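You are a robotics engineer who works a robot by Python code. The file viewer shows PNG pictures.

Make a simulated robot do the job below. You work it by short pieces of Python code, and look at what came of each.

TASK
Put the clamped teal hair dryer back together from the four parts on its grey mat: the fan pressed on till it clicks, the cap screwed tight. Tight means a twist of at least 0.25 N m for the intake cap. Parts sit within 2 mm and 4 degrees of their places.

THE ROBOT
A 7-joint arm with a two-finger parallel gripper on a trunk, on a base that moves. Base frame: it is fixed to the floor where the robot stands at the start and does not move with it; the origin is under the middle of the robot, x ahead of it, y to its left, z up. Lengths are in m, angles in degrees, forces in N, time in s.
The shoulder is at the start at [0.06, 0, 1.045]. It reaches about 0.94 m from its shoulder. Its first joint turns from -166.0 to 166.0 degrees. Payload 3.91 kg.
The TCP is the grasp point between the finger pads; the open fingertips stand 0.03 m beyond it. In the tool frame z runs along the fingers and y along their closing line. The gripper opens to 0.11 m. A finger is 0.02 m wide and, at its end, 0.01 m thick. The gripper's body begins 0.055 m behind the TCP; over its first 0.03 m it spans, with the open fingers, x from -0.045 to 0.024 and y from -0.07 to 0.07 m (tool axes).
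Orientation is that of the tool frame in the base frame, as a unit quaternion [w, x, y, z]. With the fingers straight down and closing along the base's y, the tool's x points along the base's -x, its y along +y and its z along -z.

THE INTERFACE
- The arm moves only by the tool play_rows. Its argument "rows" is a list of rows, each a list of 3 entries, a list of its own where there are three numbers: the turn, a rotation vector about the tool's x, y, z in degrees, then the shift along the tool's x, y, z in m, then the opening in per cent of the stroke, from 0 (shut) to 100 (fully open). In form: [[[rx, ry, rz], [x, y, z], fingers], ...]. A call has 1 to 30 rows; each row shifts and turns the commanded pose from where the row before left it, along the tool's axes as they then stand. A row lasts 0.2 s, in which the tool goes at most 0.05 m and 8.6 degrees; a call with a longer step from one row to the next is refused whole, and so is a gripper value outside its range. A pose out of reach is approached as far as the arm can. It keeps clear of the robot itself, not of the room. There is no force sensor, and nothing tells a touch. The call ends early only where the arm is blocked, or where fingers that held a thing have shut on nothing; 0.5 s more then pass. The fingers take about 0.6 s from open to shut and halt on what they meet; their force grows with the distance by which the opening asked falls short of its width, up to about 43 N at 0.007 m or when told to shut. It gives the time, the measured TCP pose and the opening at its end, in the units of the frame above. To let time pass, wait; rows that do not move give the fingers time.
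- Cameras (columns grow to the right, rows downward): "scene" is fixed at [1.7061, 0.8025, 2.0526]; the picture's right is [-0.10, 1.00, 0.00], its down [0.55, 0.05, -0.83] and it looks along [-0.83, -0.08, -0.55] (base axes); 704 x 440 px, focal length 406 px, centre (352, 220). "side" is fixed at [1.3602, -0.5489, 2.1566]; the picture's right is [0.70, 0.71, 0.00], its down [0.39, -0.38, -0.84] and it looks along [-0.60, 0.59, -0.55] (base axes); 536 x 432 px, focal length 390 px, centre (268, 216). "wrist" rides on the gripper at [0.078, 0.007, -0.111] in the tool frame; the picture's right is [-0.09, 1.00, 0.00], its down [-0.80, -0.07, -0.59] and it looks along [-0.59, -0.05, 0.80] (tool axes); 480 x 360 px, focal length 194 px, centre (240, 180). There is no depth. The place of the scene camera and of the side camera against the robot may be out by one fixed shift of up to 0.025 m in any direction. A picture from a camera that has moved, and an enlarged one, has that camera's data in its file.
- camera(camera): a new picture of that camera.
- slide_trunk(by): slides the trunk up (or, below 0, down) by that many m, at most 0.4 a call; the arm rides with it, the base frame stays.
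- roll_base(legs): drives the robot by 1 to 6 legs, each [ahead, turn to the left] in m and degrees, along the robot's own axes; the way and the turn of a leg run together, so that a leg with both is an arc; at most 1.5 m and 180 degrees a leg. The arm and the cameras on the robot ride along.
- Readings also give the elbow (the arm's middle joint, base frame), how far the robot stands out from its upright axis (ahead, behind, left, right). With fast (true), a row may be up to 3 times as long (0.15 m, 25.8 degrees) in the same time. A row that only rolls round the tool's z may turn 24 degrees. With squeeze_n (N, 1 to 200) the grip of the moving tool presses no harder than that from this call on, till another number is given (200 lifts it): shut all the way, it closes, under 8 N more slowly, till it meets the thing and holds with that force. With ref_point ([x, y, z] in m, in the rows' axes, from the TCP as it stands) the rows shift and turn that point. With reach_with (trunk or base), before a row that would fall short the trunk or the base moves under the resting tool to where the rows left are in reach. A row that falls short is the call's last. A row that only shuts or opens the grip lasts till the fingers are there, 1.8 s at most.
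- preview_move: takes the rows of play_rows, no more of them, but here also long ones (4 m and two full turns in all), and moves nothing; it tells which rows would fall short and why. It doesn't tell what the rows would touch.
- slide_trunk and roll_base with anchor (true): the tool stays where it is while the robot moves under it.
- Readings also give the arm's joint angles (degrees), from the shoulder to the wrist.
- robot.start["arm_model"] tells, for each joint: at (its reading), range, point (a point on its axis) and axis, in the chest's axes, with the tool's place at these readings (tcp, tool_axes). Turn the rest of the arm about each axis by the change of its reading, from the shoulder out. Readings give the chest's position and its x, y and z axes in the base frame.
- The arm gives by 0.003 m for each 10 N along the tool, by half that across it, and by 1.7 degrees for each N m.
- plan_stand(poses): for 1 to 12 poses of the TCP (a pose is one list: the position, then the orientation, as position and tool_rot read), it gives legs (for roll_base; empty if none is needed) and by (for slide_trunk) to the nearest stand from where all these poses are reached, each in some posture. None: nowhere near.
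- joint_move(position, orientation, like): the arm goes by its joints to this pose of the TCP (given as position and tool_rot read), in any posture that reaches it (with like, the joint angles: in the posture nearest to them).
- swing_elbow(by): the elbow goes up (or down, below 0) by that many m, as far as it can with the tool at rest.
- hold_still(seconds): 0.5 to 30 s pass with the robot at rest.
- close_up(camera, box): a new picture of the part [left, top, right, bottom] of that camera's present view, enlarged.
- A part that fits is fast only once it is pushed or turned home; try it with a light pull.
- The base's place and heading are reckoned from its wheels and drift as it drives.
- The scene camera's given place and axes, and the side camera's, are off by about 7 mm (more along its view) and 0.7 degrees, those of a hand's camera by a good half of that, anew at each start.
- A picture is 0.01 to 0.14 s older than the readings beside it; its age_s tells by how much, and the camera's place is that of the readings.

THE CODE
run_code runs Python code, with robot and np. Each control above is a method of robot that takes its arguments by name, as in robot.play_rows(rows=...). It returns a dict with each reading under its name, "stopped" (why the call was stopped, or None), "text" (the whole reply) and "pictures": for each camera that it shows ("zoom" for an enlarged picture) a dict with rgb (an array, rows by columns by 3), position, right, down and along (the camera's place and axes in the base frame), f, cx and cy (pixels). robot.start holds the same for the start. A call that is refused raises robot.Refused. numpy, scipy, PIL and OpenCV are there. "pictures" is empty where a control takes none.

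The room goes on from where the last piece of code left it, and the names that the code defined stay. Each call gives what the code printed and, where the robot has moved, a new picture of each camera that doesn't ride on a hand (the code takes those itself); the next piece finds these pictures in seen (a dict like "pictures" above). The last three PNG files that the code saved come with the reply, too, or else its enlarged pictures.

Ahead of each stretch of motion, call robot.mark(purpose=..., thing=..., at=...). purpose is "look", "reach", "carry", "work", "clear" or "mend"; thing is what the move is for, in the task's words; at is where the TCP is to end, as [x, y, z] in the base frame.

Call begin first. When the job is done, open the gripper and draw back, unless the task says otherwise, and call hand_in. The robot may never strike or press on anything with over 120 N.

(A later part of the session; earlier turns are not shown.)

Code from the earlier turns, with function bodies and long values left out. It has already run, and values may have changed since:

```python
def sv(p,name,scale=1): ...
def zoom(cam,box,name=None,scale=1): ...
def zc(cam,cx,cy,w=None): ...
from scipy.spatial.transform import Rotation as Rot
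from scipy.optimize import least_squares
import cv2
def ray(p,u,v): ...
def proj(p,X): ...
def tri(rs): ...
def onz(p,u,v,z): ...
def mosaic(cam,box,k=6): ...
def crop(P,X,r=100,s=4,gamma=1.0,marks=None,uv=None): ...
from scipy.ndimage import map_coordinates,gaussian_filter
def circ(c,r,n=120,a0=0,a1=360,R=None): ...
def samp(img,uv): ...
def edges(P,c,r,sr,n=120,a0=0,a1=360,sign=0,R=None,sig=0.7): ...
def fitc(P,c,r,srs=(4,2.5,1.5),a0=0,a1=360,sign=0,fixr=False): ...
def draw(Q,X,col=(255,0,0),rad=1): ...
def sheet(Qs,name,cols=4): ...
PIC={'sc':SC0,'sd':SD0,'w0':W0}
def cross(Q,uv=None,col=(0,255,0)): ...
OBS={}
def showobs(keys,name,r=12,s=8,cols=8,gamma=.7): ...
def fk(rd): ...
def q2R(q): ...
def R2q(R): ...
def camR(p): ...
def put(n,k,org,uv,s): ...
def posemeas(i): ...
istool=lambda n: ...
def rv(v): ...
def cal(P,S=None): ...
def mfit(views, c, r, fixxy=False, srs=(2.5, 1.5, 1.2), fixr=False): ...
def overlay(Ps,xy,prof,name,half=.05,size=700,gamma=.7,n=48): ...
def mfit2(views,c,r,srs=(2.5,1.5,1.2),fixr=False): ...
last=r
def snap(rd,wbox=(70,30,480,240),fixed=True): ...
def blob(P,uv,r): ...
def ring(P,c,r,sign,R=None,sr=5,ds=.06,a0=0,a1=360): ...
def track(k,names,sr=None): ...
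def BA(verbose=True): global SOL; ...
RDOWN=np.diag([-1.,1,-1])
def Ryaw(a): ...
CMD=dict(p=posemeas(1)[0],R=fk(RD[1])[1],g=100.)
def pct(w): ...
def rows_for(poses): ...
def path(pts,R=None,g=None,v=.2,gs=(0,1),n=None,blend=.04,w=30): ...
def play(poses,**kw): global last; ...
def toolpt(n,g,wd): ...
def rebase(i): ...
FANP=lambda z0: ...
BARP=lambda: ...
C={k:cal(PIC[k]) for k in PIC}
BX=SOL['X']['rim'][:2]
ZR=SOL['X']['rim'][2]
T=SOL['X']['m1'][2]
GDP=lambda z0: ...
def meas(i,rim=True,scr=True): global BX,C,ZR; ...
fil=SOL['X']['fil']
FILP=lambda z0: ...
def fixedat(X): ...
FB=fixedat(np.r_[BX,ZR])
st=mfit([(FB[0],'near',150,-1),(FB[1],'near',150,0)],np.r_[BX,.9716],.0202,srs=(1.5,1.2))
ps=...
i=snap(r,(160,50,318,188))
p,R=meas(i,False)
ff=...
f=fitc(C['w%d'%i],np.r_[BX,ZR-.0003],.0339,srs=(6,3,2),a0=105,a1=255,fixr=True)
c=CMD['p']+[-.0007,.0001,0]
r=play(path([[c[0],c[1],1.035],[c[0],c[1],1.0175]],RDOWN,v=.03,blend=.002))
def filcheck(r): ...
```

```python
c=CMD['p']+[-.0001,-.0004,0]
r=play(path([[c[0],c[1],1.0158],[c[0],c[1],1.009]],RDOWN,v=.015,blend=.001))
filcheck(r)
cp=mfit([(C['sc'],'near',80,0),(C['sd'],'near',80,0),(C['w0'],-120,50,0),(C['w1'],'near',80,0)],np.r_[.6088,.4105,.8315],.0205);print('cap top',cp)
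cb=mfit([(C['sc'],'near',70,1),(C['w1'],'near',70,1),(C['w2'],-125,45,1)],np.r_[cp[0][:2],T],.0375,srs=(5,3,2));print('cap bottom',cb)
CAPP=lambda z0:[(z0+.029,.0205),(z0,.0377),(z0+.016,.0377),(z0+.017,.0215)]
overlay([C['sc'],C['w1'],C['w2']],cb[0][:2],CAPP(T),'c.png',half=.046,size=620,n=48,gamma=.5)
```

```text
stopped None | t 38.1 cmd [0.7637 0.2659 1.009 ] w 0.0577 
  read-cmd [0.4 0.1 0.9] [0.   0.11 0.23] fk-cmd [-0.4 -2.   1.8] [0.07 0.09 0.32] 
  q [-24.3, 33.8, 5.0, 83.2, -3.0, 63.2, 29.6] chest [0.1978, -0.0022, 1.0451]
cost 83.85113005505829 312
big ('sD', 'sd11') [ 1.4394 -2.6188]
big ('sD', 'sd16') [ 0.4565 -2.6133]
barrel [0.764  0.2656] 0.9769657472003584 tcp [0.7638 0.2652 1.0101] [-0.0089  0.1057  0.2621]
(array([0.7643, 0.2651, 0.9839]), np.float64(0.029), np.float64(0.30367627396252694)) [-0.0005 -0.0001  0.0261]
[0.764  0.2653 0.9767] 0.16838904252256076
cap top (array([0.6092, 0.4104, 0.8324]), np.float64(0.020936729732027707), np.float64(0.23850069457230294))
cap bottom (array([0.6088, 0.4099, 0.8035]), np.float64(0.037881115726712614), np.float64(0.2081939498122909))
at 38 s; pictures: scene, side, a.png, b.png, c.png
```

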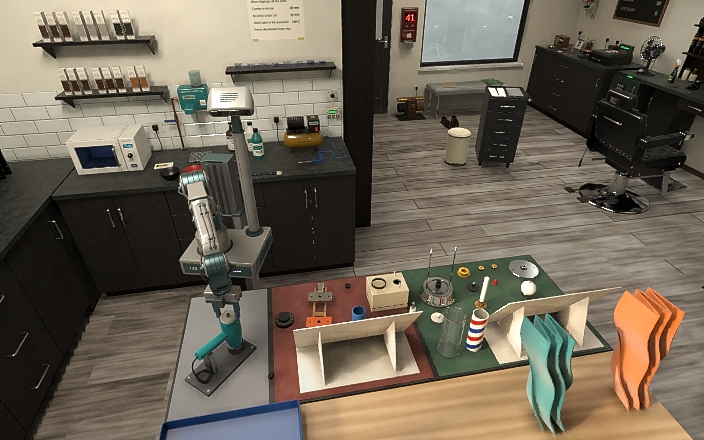

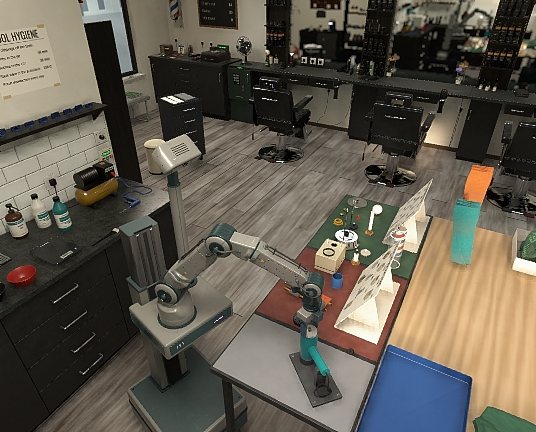

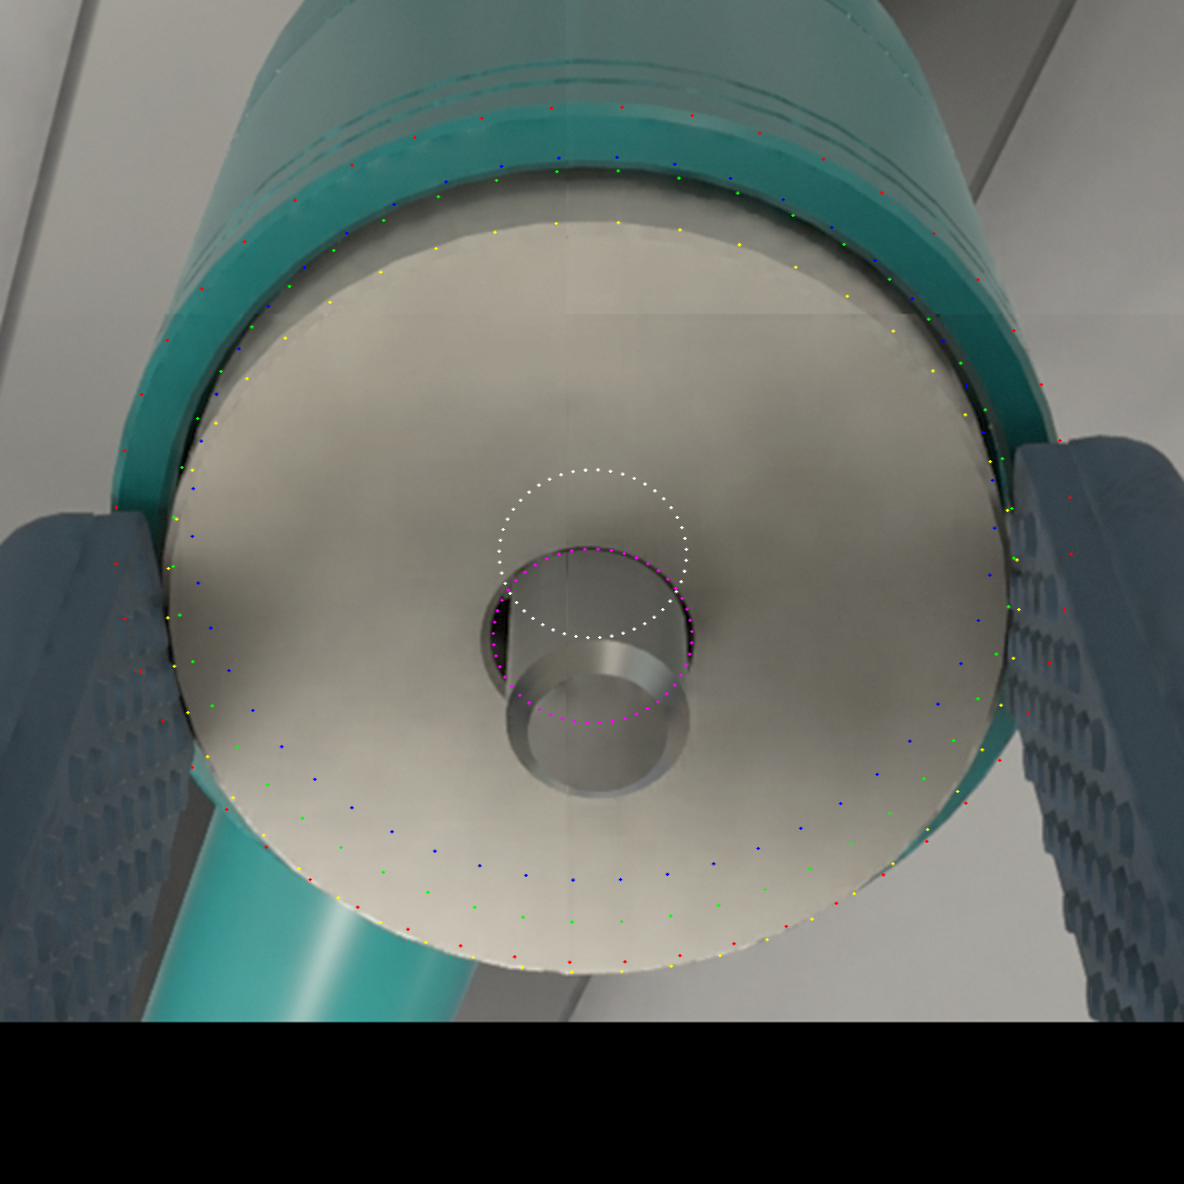

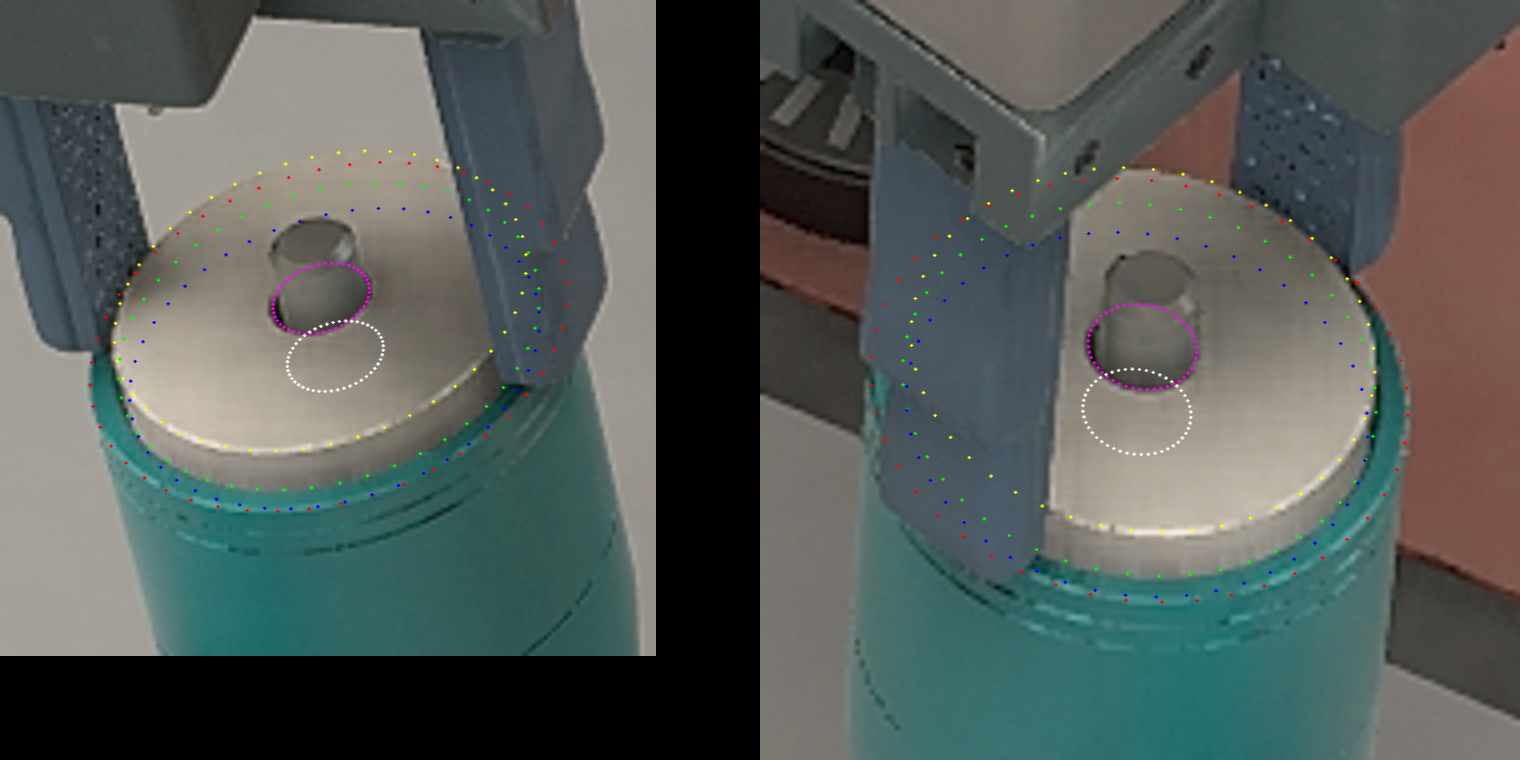

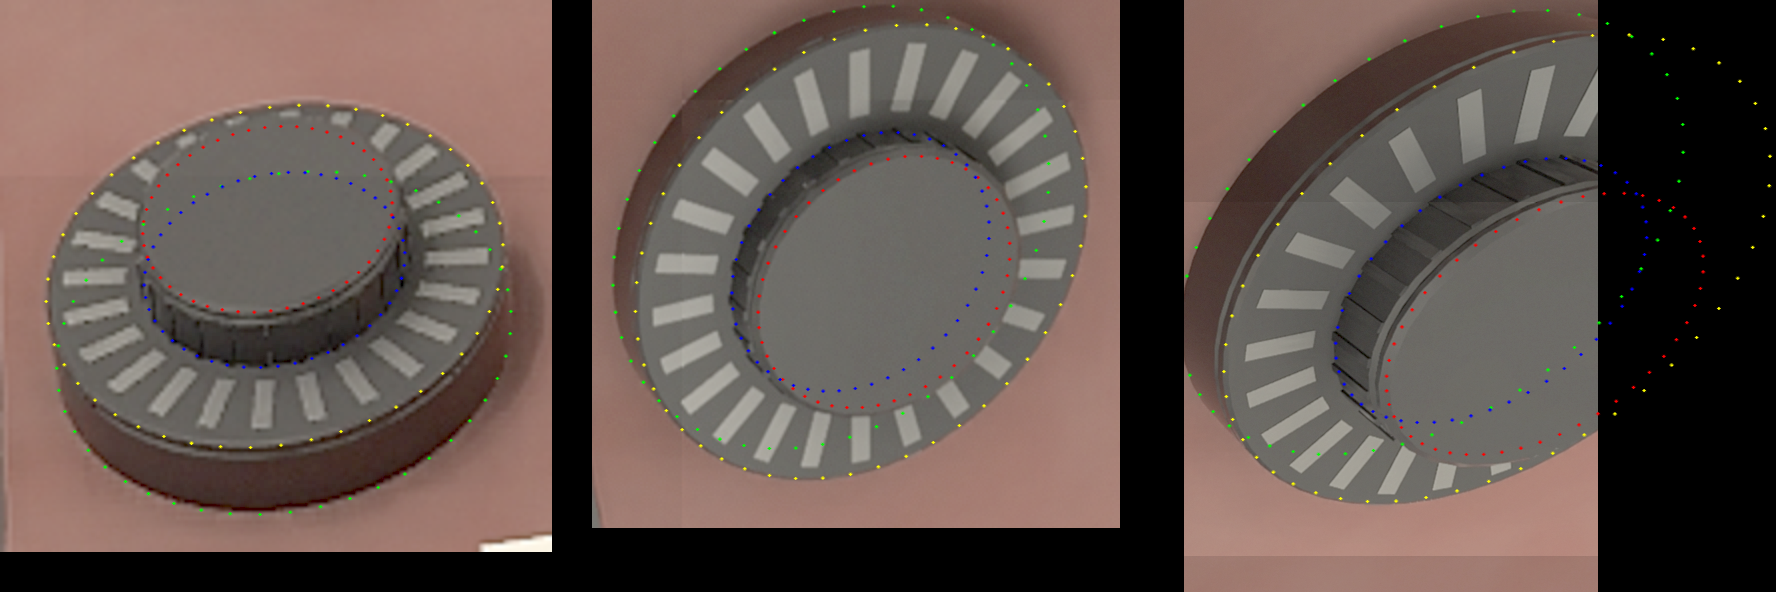

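```python
CP=np.array([.6089,.4101]);Y0=190
robot.mark(purpose='clear',thing='filter',at=[.764,.266,1.05])
p0=CMD['p']+[0,0,.001]
play([(p0,RDOWN,pct(.066)),(p0,RDOWN,pct(.068))])
assert last['width']>.064
robot.mark(purpose='reach',thing='intake cap',at=[CP[0],CP[1],.851])
def mk(n):
    ps=path([[p0[0],p0[1],1.075],[CP[0],CP[1],1.03],[CP[0],CP[1],.876]],RDOWN,pct(.062),gs=(.4,.8),blend=.06,n=n)
    tt=(np.arange(n)+.5)/n;vel=np.clip(np.minimum(tt-.06,.98-tt)/.12,0,1);u=np.cumsum(vel)/vel.sum()
    return [(p,Ryaw(Y0*a),g) for (p,_,g),a in zip(ps,u)]
ps=mk(29)
print([round(r_[0][2],1) for r_ in rows_for(ps)])
print(robot.preview_move(rows=rows_for(ps))['text'])
r=play(ps);print(r['text'])
i=snap(r,(120,50,357,188))
C={k:cal(PIC[k]) for k in PIC}
overlay([C['w%d'%i]],CP,CAPP(T),'a.png',half=.05,size=1400,n=48,gamma=.5)
sheet([crop(C[k%i],CMD['p']+[0,0,.02],190,2,.6) for k in('sc%d','sd%d')],'b.png',2)
FB=fixedat(np.r_[BX,ZR])
overlay(FB,BX,BARP()[:2]+[(.9962,.0046),(.9838,.029)],'c.png',half=.042,size=800,n=48)
```

```text
stopped None | t 38.6 cmd [0.7637 0.2659 1.01  ] w 0.0677 
  read-cmd [ 0.6  0.2 -1.5] [-0.11  0.11  0.23] fk-cmd [-0.2 -2.  -1.3] [-0.11  0.14  0.28] 
  q [-24.4, 33.9, 4.9, 83.3, -3.1, 63.1, 29.7] chest [0.1982, -0.002, 1.0449]
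[0.0, 0.0, -1.8, -4.1, -6.5, -8.2, -8.2, -8.2, -8.2, -8.2, -8.2, -8.2, -8.2, -8.2, -8.2, -8.2, -8.2, -8.2, -8.2, -8.2, -8.2, -8.2, -8.2, -8.2, -8.2, -6.9, -4.5, -2.2, 0.0]
every row is in reach
stopped None | t 44.7 cmd [0.6089 0.4101 0.876 ] w 0.0613 
  read-cmd [ 1.1 -1.  -0.9] [-0.03  0.34  0.33] fk-cmd [-0.9 -2.8 -0.5] [-0.    0.28  0.24] 
  q [-19.7, 48.5, 43.1, 97.1, -40.6, 51.4, -110.4] chest [0.1982, -0.002, 1.0456]
t: 44.7
position: [0.61, 0.4091, 0.8751]
tool_rot: [0.0, 0.996, 0.09, -0.003]
width: 0.0613
joint angles: [-19.7, 48.5, 43.1, 97.1, -40.6, 51.4, -110.4]
elbow: [0.5336, 0.126, 1.2753]
joints allow a turn about the tool's z of: [360.0, -80.0]
trunk travel left (down, up): [-0.49, 0.12]
robot x, y, heading: [0.1964, -0.003, 0.1]
stands out: [0.513, 0.25, 0.468, 0.258]
chest position: [0.1982, -0.002, 1.0456]
chest axes: [[1.0, 0.0018, -0.0002], [-0.0018, 1.0, -0.0002], [0.0002, 0.0002, 1.0]]
at 45 s; pictures: scene, side, a.png, b.png, c.png
```

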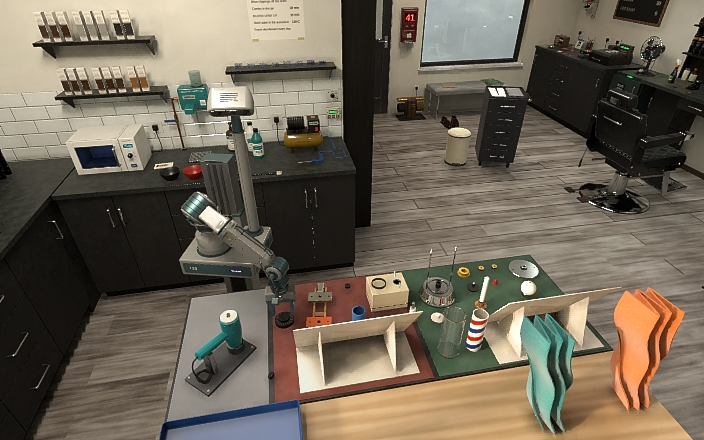

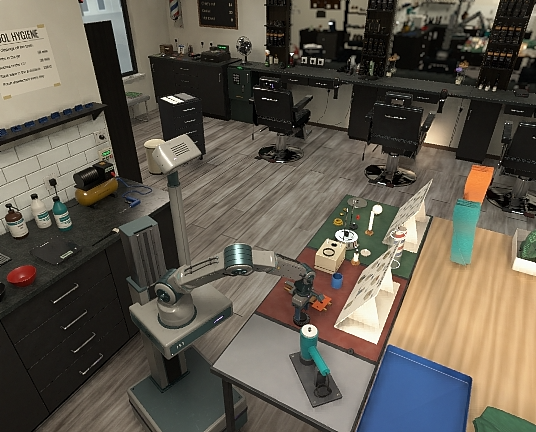

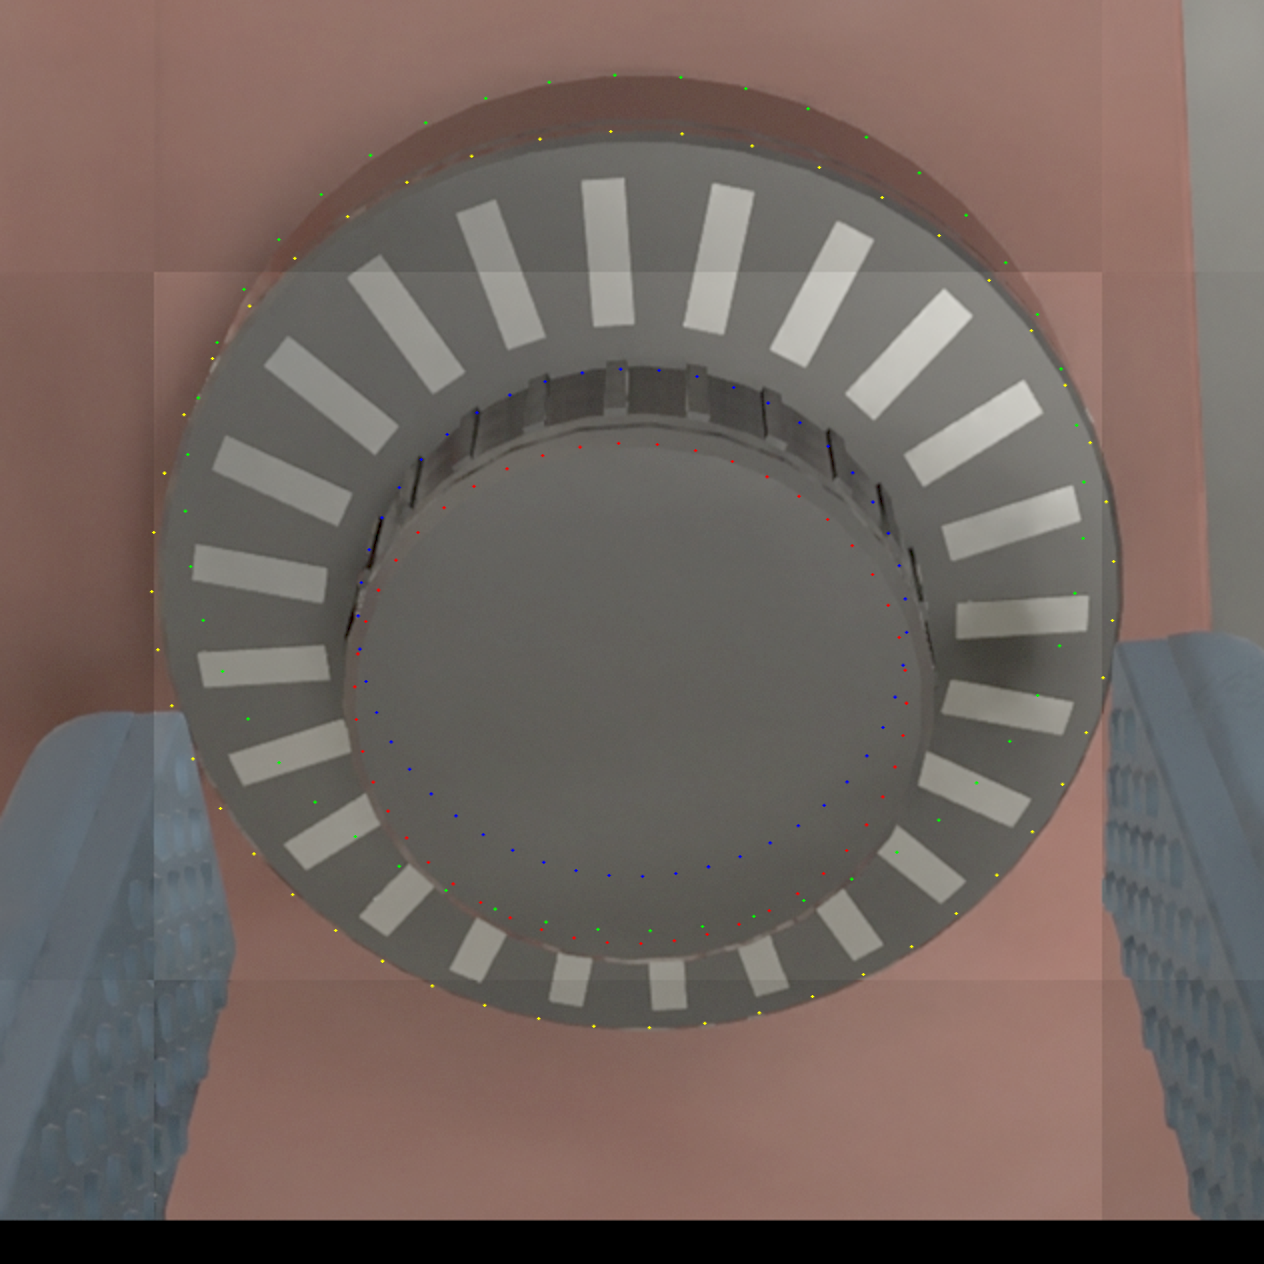

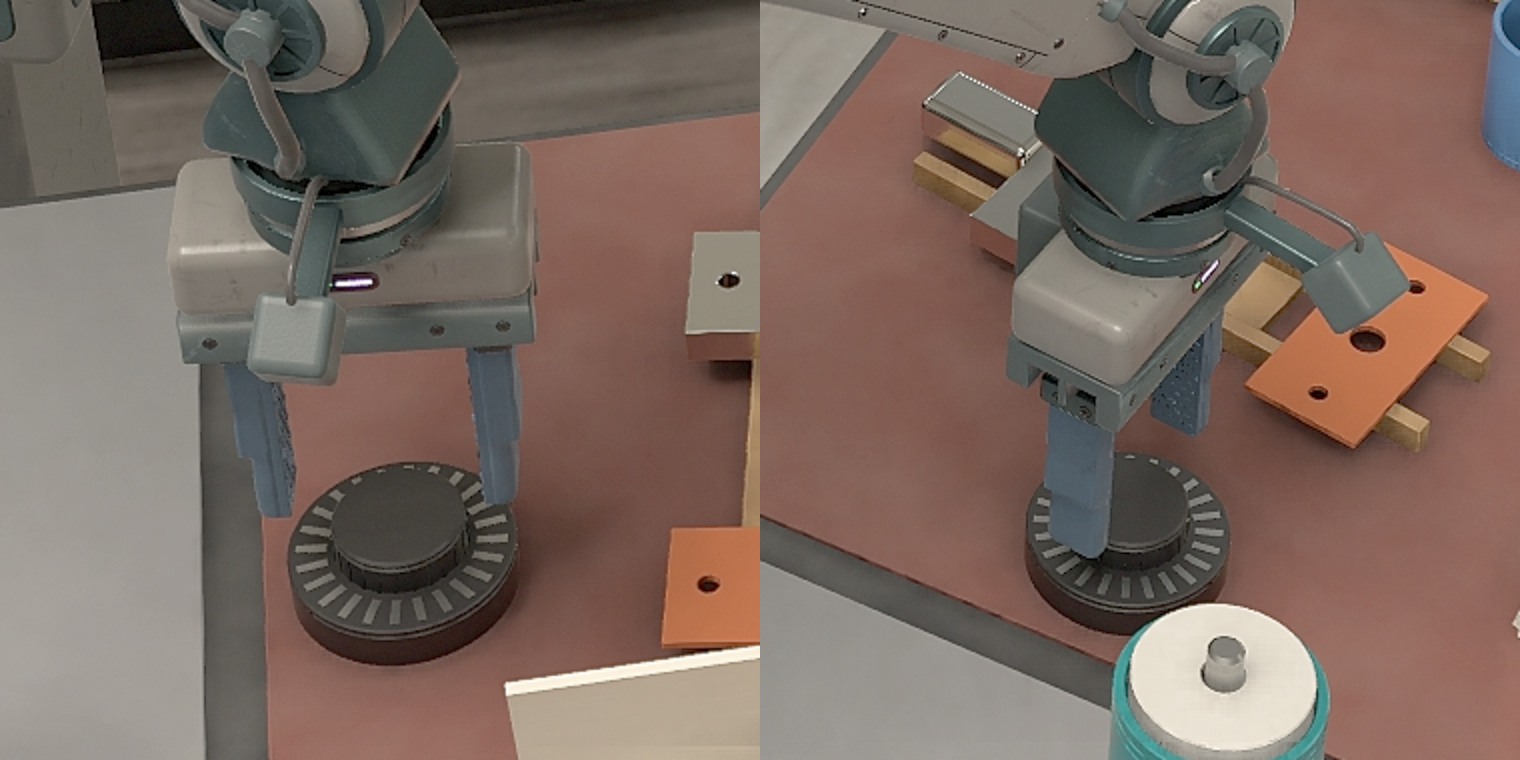

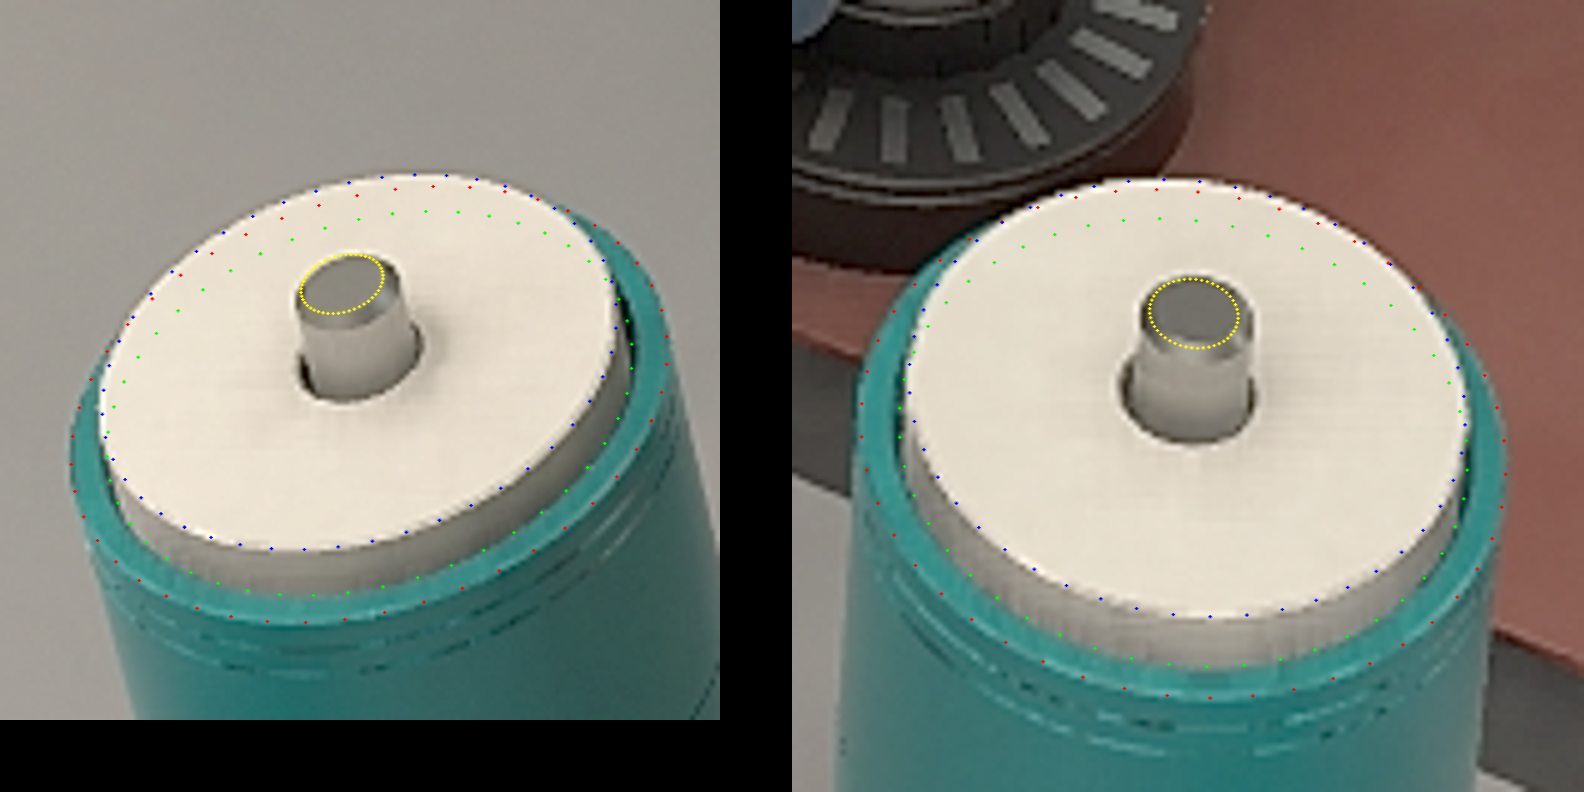

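```python
ks=track('sc17',['tA','tB','tD'],sr=6)+track('sd17',['tC','tD'],sr=6);showobs(ks,'b.png',r=20,s=5)
p,R=meas(17,False,False)
print(np.degrees(Rot.from_matrix(R@Ryaw(Y0).T).as_rotvec()))
def slots(P,c,z):
    # centre and phase of the 24 slots in the plane z
    c=np.array(c[:2],float);g=np.arange(-.04,.04,.0001);X,Y=np.meshgrid(g,g)
    uv=proj(P,np.c_[X.ravel()+c[0],Y.ravel()+c[1],np.full(X.size,z)])
    im=map_coordinates(P['rgb'].astype(float).mean(-1),[uv[:,1]-.5,uv[:,0]-.5],order=1).reshape(X.shape)
    L=np.log(gaussian_filter(im,1.2)+4).astype(np.float32)
    th=L-cv2.morphologyEx(L,cv2.MORPH_OPEN,cv2.getStructuringElement(cv2.MORPH_ELLIPSE,(45,45)))
    m=cv2.morphologyEx((th>.33).astype(np.uint8),cv2.MORPH_OPEN,np.ones((7,7),np.uint8))
    n,lab,st,ce=cv2.connectedComponentsWithStats(m)
    pts=np.array([ce[k]*.0001-.04 for k in range(1,n) if 2500<st[k,4]<3500 and .026<np.linalg.norm(ce[k]*.0001-.04)<.034])
    a=np.arctan2(pts[:,1],pts[:,0]);ph=np.angle(np.exp(24j*a).mean())/24;k=np.round((a-ph)/np.radians(15))
    f=lambda q:(pts-q[:2]-q[2]*np.c_[np.cos(q[3]+k*np.radians(15)),np.sin(q[3]+k*np.radians(15))]).ravel()*1e3
    q=least_squares(f,[0,0,.03,ph],loss='soft_l1',f_scale=.1)
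    return dict(c=np.r_[c+q.x[:2],z],r=round(q.x[2],5),ph=round(np.degrees(q.x[3]),2),n=len(pts),rms=round(np.std(q.fun),3))
for k in('w17','w1','sc','sd','sc17','sd17'):
    try:print(k,slots(C[k],CP,.820))
    except Exception as e:print(k,e)
```

```text
tA sc17 0.0023 1.71 [ 0.72 -0.97]
tB sc17 0.0022 1.62 [ 0.92 -0.92]
tD sc17 0.0022 1.89 [ 0.62 -0.98]
tC sd17 0.0022 1.38 [ 0.15 -1.63]
tD sd17 0.0022 1.44 [ 0.25 -1.12]
cost 85.74136889869521 322
big ('sD', 'sd11') [ 1.4494 -2.6452]
big ('sD', 'sd16') [ 0.4675 -2.6431]
barrel [0.764  0.2655] 0.9769300397874423 tcp [0.6087 0.4087 0.8759] [  -0.4528    0.0014 -169.7176]
[-0.0256  0.3034  0.2819]
w17 {'c': array([0.6084, 0.4099, 0.82  ]), 'r': np.float64(0.03003), 'ph': np.float64(-5.36), 'n': 18, 'rms': np.float64(0.235)}
w1 {'c': array([0.609, 0.41 , 0.82 ]), 'r': np.float64(0.03011), 'ph': np.float64(-5.36), 'n': 16, 'rms': np.float64(0.268)}
sc {'c': array([0.6085, 0.4099, 0.82  ]), 'r': np.float64(0.03034), 'ph': np.float64(-5.53), 'n': 9, 'rms': np.float64(0.29)}
sd {'c': array([0.6087, 0.41  , 0.82  ]), 'r': np.float64(0.03), 'ph': np.float64(-5.43), 'n': 5, 'rms': np.float64(0.034)}
sc17 {'c': array([0.6084, 0.4097, 0.82  ]), 'r': np.float64(0.03041), 'ph': np.float64(-5.22), 'n': 7, 'rms': np.float64(0.719)}
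sd17 {'c': array([0.6082, 0.4099, 0.82  ]), 'r': np.float64(0.03028), 'ph': np.float64(-4.63), 'n': 5, 'rms': np.float64(0.044)}
at 45 s; pictures: b.png
```

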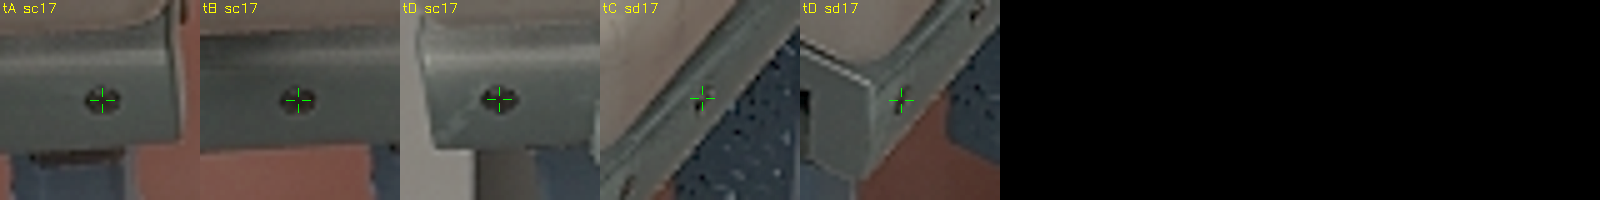

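```python
RY=Ryaw(Y0)
ps=path([[.6087,.4109,.8515]],RY,pct(.055),v=.06)
ps+=[(ps[-1][0],RY,pct(.055)),(ps[-1][0],RY,0)]
r=play(ps,squeeze_n=42)
assert .04<r['width']<.046
i=snap(r,(150,50,308+20,188));ks=track('sc%d'%i,['tA','tB','tD'],sr=6)+track('sd%d'%i,['tC','tD'],sr=6);p,R=meas(i,False,False)
s=slots(C['w%d'%i],p,.8198);print(s,R.T@(s['c']-p));CAPT=R.T@(s['c']-p)
assert abs(CAPT[0])<.0015
robot.mark(purpose='carry',thing='intake cap',at=[BX[0],BX[1],1.02])
ps=path([[.6087,.4109,1.08],[BX[0]+.0004,BX[1]+.0005,1.085],[BX[0]+.0004,BX[1]+.0005,1.038]],RY,blend=.08,v=.18)
for q in ps:print(q[0])
print(robot.preview_move(rows=rows_for(ps))['text'])
r=play(ps);print(r['text'])
i=snap(r,(150,50,328,188));ks=track('sc%d'%i,['tA','tB','tD'],sr=6)+track('sd%d'%i,['tC','tD'],sr=6);showobs(ks,'c.png',r=20,s=5);p,R=meas(i,False,False)
print('cap',p+R@CAPT,np.degrees(Rot.from_matrix(R@RY.T).as_rotvec()))
overlay([C['w%d'%i]],BX,BARP()[:1]+CAPP(p[2]-CAPT[2]-.017),'a.png',half=.05,size=1400,n=48,gamma=.5)
overlay([C['sc%d'%i],C['sd%d'%i]],BX,BARP()[:1]+CAPP(p[2]-CAPT[2]-.017),'b.png',half=.05,size=800,n=48,gamma=.5)
```

```text
stopped None | t 46.6 cmd [0.6087 0.4109 0.8515] w 0.0424 
  read-cmd [-0.4 -1.7 -0.7] [-0.14  0.33  0.21] fk-cmd [-0.9 -3.2  0.1] [-0.03  0.22  0.22] 
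  q [-20.8, 50.6, 41.4, 97.3, -42.3, 49.1, -109.2] chest [0.1981, -0.002, 1.0456]
tA sc18 0.0022 1.64 [ 0.47 -0.1 ]
tB sc18 0.0023 1.46 [ 0.62 -0.47]
tD sc18 0.0022 1.91 [ 0.42 -0.25]
tC sd18 0.0022 1.11 [ 0.62 -0.2 ]
tD sd18 0.0025 1.48 [ 0.97 -0.62]
cost 87.79755626278154 332
big ('sD', 'sd11') [ 1.4642 -2.6429]
big ('sD', 'sd16') [ 0.4789 -2.6399]
barrel [0.764  0.2655] 0.9769081708322331 tcp [0.6083 0.4088 0.8516] [  -0.4215   -0.0948 -169.771 ]
{'c': array([0.6086, 0.4088, 0.8198]), 'r': np.float64(0.02999), 'ph': np.float64(-5.41), 'n': 9, 'rms': np.float64(0.019)} [0.0004 0.     0.0318]
[0.6087 0.4109 0.8556]
[0.6087 0.4109 0.8677]
[0.6087 0.4109 0.887 ]
[0.6087 0.4109 0.9123]
[0.6087 0.4109 0.942 ]
[0.6087 0.4109 0.9744]
[0.609  0.4107 1.0074]
[0.6137 0.4063 1.0396]
[0.6279 0.393  1.0658]
[0.6498 0.3727 1.0791]
[0.6738 0.3503 1.0821]
[0.698  0.3278 1.0829]
[0.7217 0.3058 1.0831]
[0.7434 0.2856 1.0805]
[0.7605 0.2696 1.0718]
[0.7644 0.266  1.0542]
[0.7644 0.266  1.0421]
[0.7644 0.266  1.038 ]
every row is in reach
stopped None | t 50.5 cmd [0.7644 0.266  1.038 ] w 0.0424 
  read-cmd [ 0.3 -1.6 -2. ] [ 0.01 -0.11  0.21] fk-cmd [ 0.2 -3.7 -1.3] [-0.03 -0.06  0.26] 
  q [2.6, 40.8, 49.3, 81.1, -31.4, 72.3, -140.9] chest [0.1981, -0.0021, 1.0456]
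t: 50.5
position: [0.7647, 0.2644, 1.036]
tool_rot: [0.0, 0.996, 0.089, 0.001]
width: 0.0424
joint angles: [2.6, 40.8, 49.3, 81.1, -31.4, 72.3, -140.9]
elbow: [0.5266, 0.0179, 1.3152]
joints allow a turn about the tool's z of: [360.0, -50.0]
trunk travel left (down, up): [-0.49, 0.12]
robot x, y, heading: [0.1964, -0.003, 0.1]
stands out: [0.669, 0.25, 0.323, 0.258]
chest position: [0.1981, -0.0021, 1.0456]
chest axes: [[1.0, 0.0019, -0.0001], [-0.0019, 1.0, -0.0001], [0.0001, 0.0001, 1.0]]
tA sc19 0.0022 1.79 [1.18 0.2 ]
tB sc19 0.0022 1.56 [ 1.43 -0.42]
tD sc19 0.0022 0.74 [-6.65 -5.28]
tC sd19 0.0022 1.13 [-4.87 -4.77]
tD sd19 0.0022 1.44 [ 1.8  -1.55]
cost 221.18924386877472 342
big ('sD', 'sd11') [ 1.5062 -2.6975]
big ('sD', 'sd16') [ 0.5226 -2.6944]
big ('tA', 'sc19') [-0.4856 -3.0285]
big ('tD', 'sc19') [25.1215 13.6126]
big ('tC', 'sd19') [19.0557 10.224 ]
big ('tD', 'sd19') [-3.2242 -0.8629]
barrel [0.764  0.2655] 0.976855521574697 tcp [0.7647 0.2639 1.0371] [   0.1399   -0.2584 -169.8213]
cap [0.7652 0.2639 1.0053] [-0.1648 -0.1088  0.1785]
at 51 s; pictures: scene, side, c.png, a.png, b.png
```

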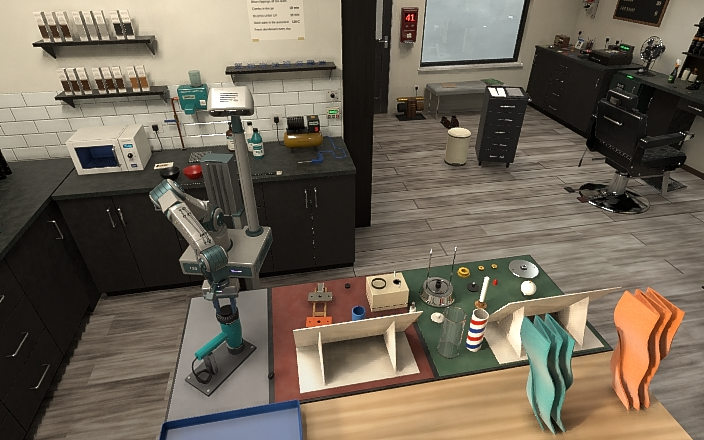

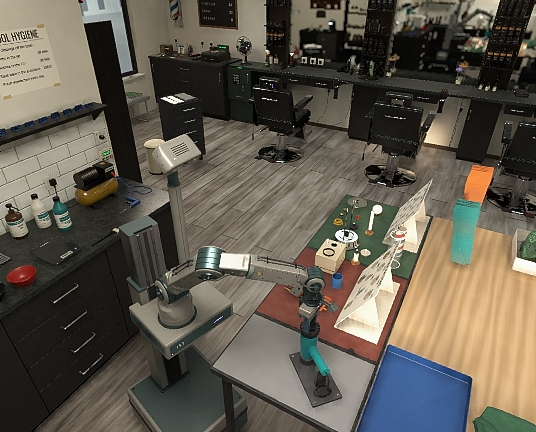

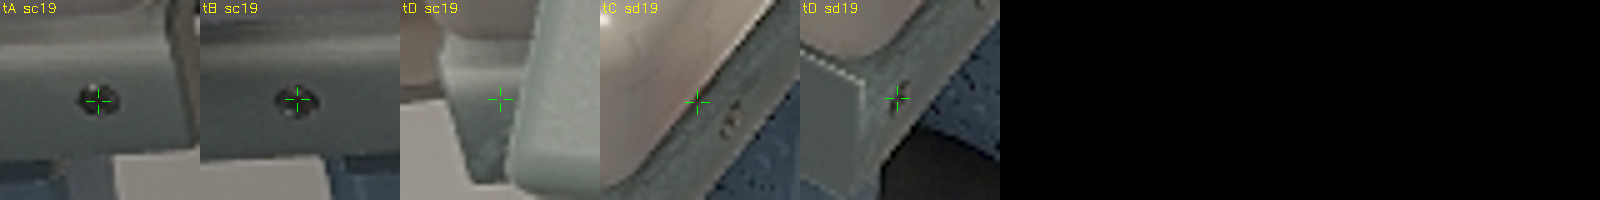

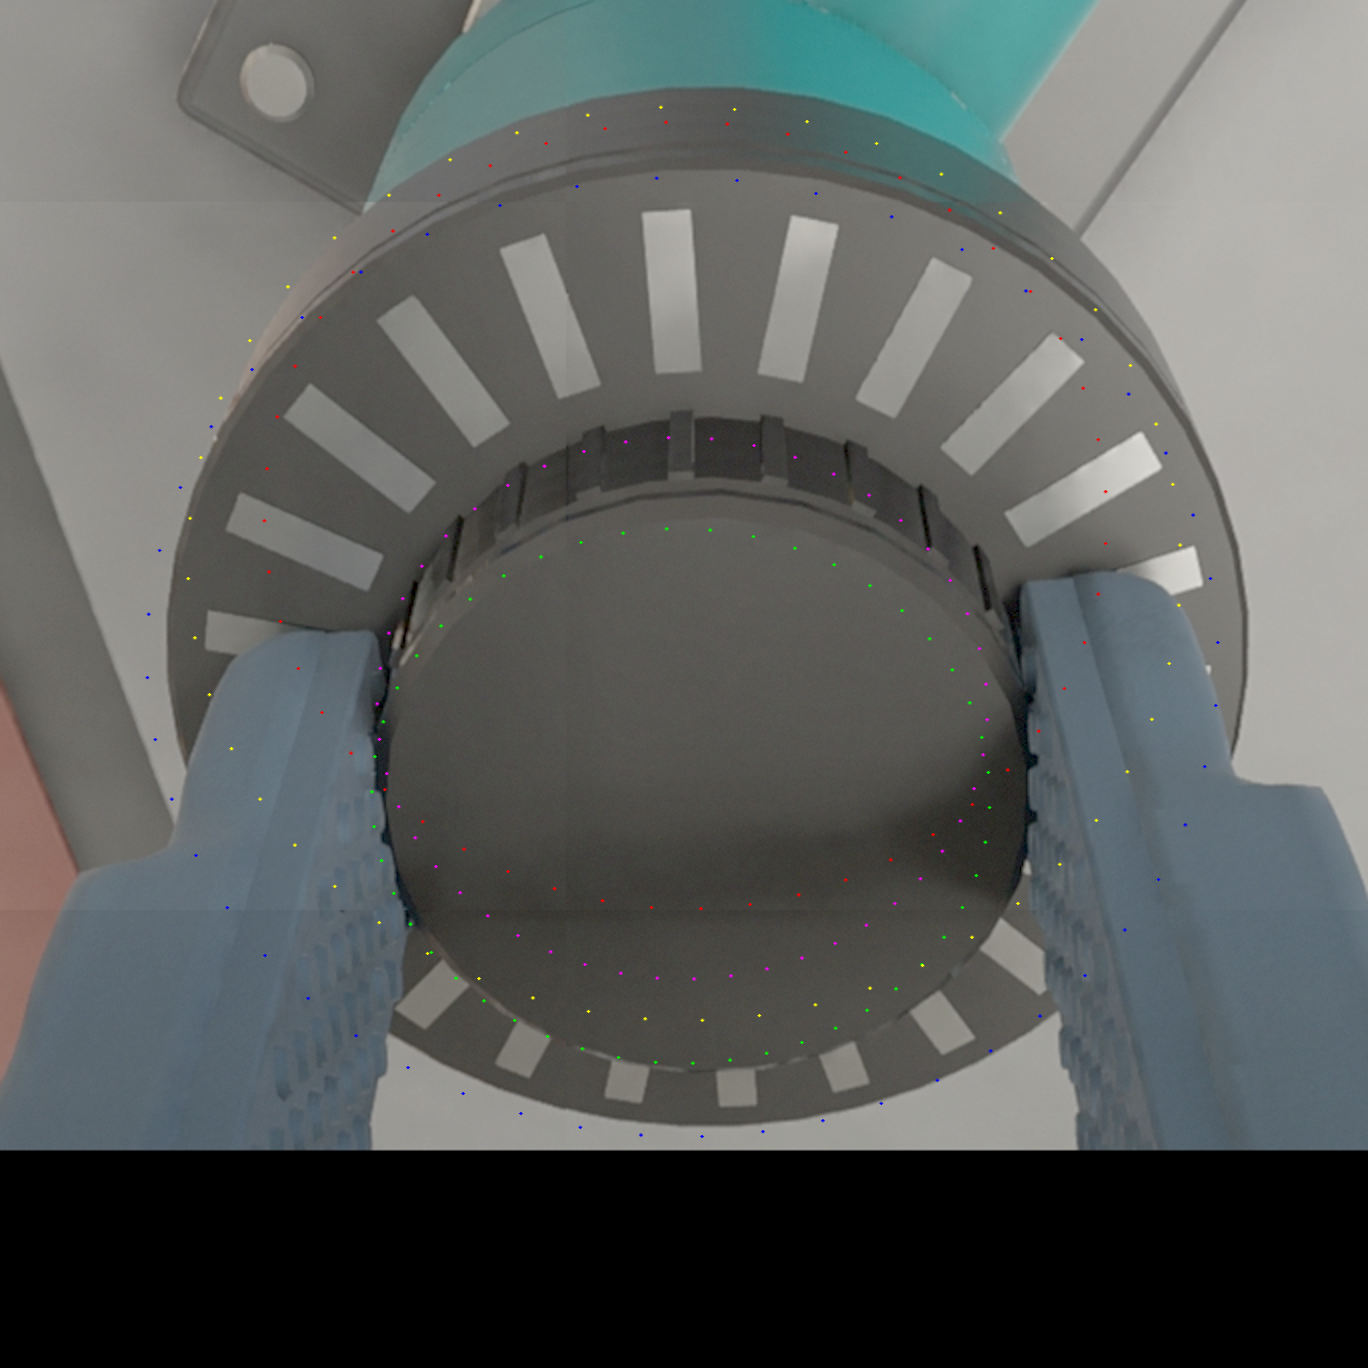

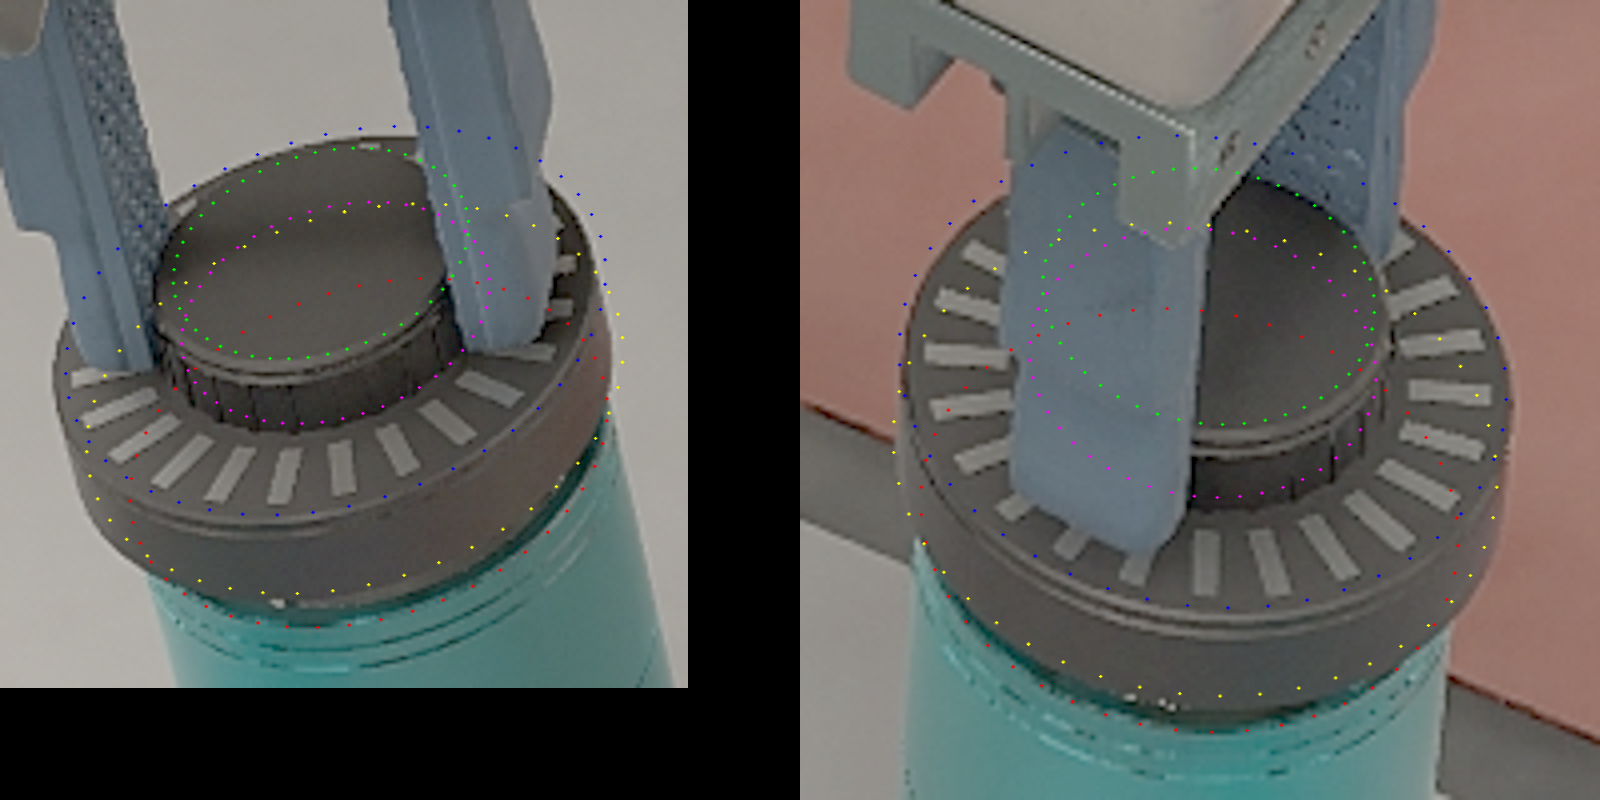

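```python
for k in[('tD','sc19'),('tC','sd19'),('sD','sd11'),('sD','sd16')]:OBS.pop(k)
p,R=meas(19,False,False);cc=p+R@CAPT;print(cc)
def capfix(i,z):
    rs=[];o={}
    for k in('sc','sd'):
        P=C[k+str(i)]
        try:s=slots(P,BX,z);print('  ',k,s);rs.append(ray(P,*proj(P,s['c'])[0]))
        except Exception as e:print('  ',k,'no slots')
    if len(rs)==2: X=tri(rs);print('  cap by fixed cams',X);return X[0]
X=capfix(19,cc[2])
d=BX-cc[:2];print(d);assert np.linalg.norm(d)<.003
c=CMD['p']+np.r_[d,0]
r=play(path([[c[0],c[1],1.033],[c[0],c[1],1.0205]],RY,v=.02,blend=.003))
i=snap(r,(150,50,328,188));ks=track('sc%d'%i,['tA','tB'],sr=4)+track('sd%d'%i,['tC','tD'],sr=3);showobs(ks,'c.png',r=20,s=5);p,R=meas(i,False,False)
cc=p+R@CAPT;print('cap',cc,np.degrees(Rot.from_matrix(R@RY.T).as_rotvec()));capfix(i,cc[2]);print(slots(C['w%d'%i],cc,cc[2]))
overlay([C['sc%d'%i],C['sd%d'%i]],BX,BARP()[:1]+CAPP(cc[2]-.017),'b.png',half=.05,size=800,n=48,gamma=.5)
```

```text
cost 82.73174100807593 334
barrel [0.764  0.2654] 0.9768618576686706 tcp [0.765  0.2643 1.037 ] [   0.1292   -0.065  -169.7774]
[0.7655 0.2644 1.0052]
   sc {'c': array([0.7655, 0.2643, 1.0052]), 'r': np.float64(0.03), 'ph': np.float64(9.55), 'n': 7, 'rms': np.float64(0.035)}
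   sd {'c': array([0.7653, 0.2644, 1.0052]), 'r': np.float64(0.03018), 'ph': np.float64(-4.88), 'n': 7, 'rms': np.float64(0.274)}
  cap by fixed cams (array([0.7655, 0.2643, 1.0053]), [np.float64(8.551849538252827e-06), np.float64(8.551849538193492e-06)])
[-0.0016  0.0011]
stopped None | t 52.0 cmd [0.7628 0.2671 1.0205] w 0.0424 
  read-cmd [-0.4 -2.   4.8] [ 0.04 -0.46  0.21] fk-cmd [-0.7 -1.3  7. ] [ 0.08 -0.52  0.24] 
  q [2.4, 41.0, 49.0, 82.6, -32.0, 70.4, -140.0] chest [0.1978, -0.001, 1.0464]
tA sc20 0.0022 1.77 [-0.97  1.18]
tB sc20 0.0022 1.73 [-0.87  0.98]
tC sd20 0.0024 1.46 [0.7 1. ]
tD sd20 0.0022 1.5 [0.63 0.9 ]
cost 83.32972579007196 342
barrel [0.7639 0.2655] 0.9768653521887034 tcp [0.763  0.2652 1.0263] [   0.7238    0.0134 -169.7845]
cap [0.7637 0.2653 0.9945] [ 0.0514 -0.484   0.2141]
   sc {'c': array([0.7636, 0.2654, 0.9945]), 'r': np.float64(0.03004), 'ph': np.float64(-5.31), 'n': 7, 'rms': np.float64(0.036)}
   sd {'c': array([0.7634, 0.2654, 0.9945]), 'r': np.float64(0.03025), 'ph': np.float64(-4.87), 'n': 7, 'rms': np.float64(0.298)}
  cap by fixed cams (array([0.7636, 0.2653, 0.9946]), [np.float64(2.0661626314970973e-06), np.float64(2.066162631275727e-06)])
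{'c': array([0.7637, 0.2653, 0.9945]), 'r': np.float64(0.02999), 'ph': np.float64(-5.18), 'n': 9, 'rms': np.float64(0.036)}
at 52 s; pictures: scene, side, c.png, b.png
```

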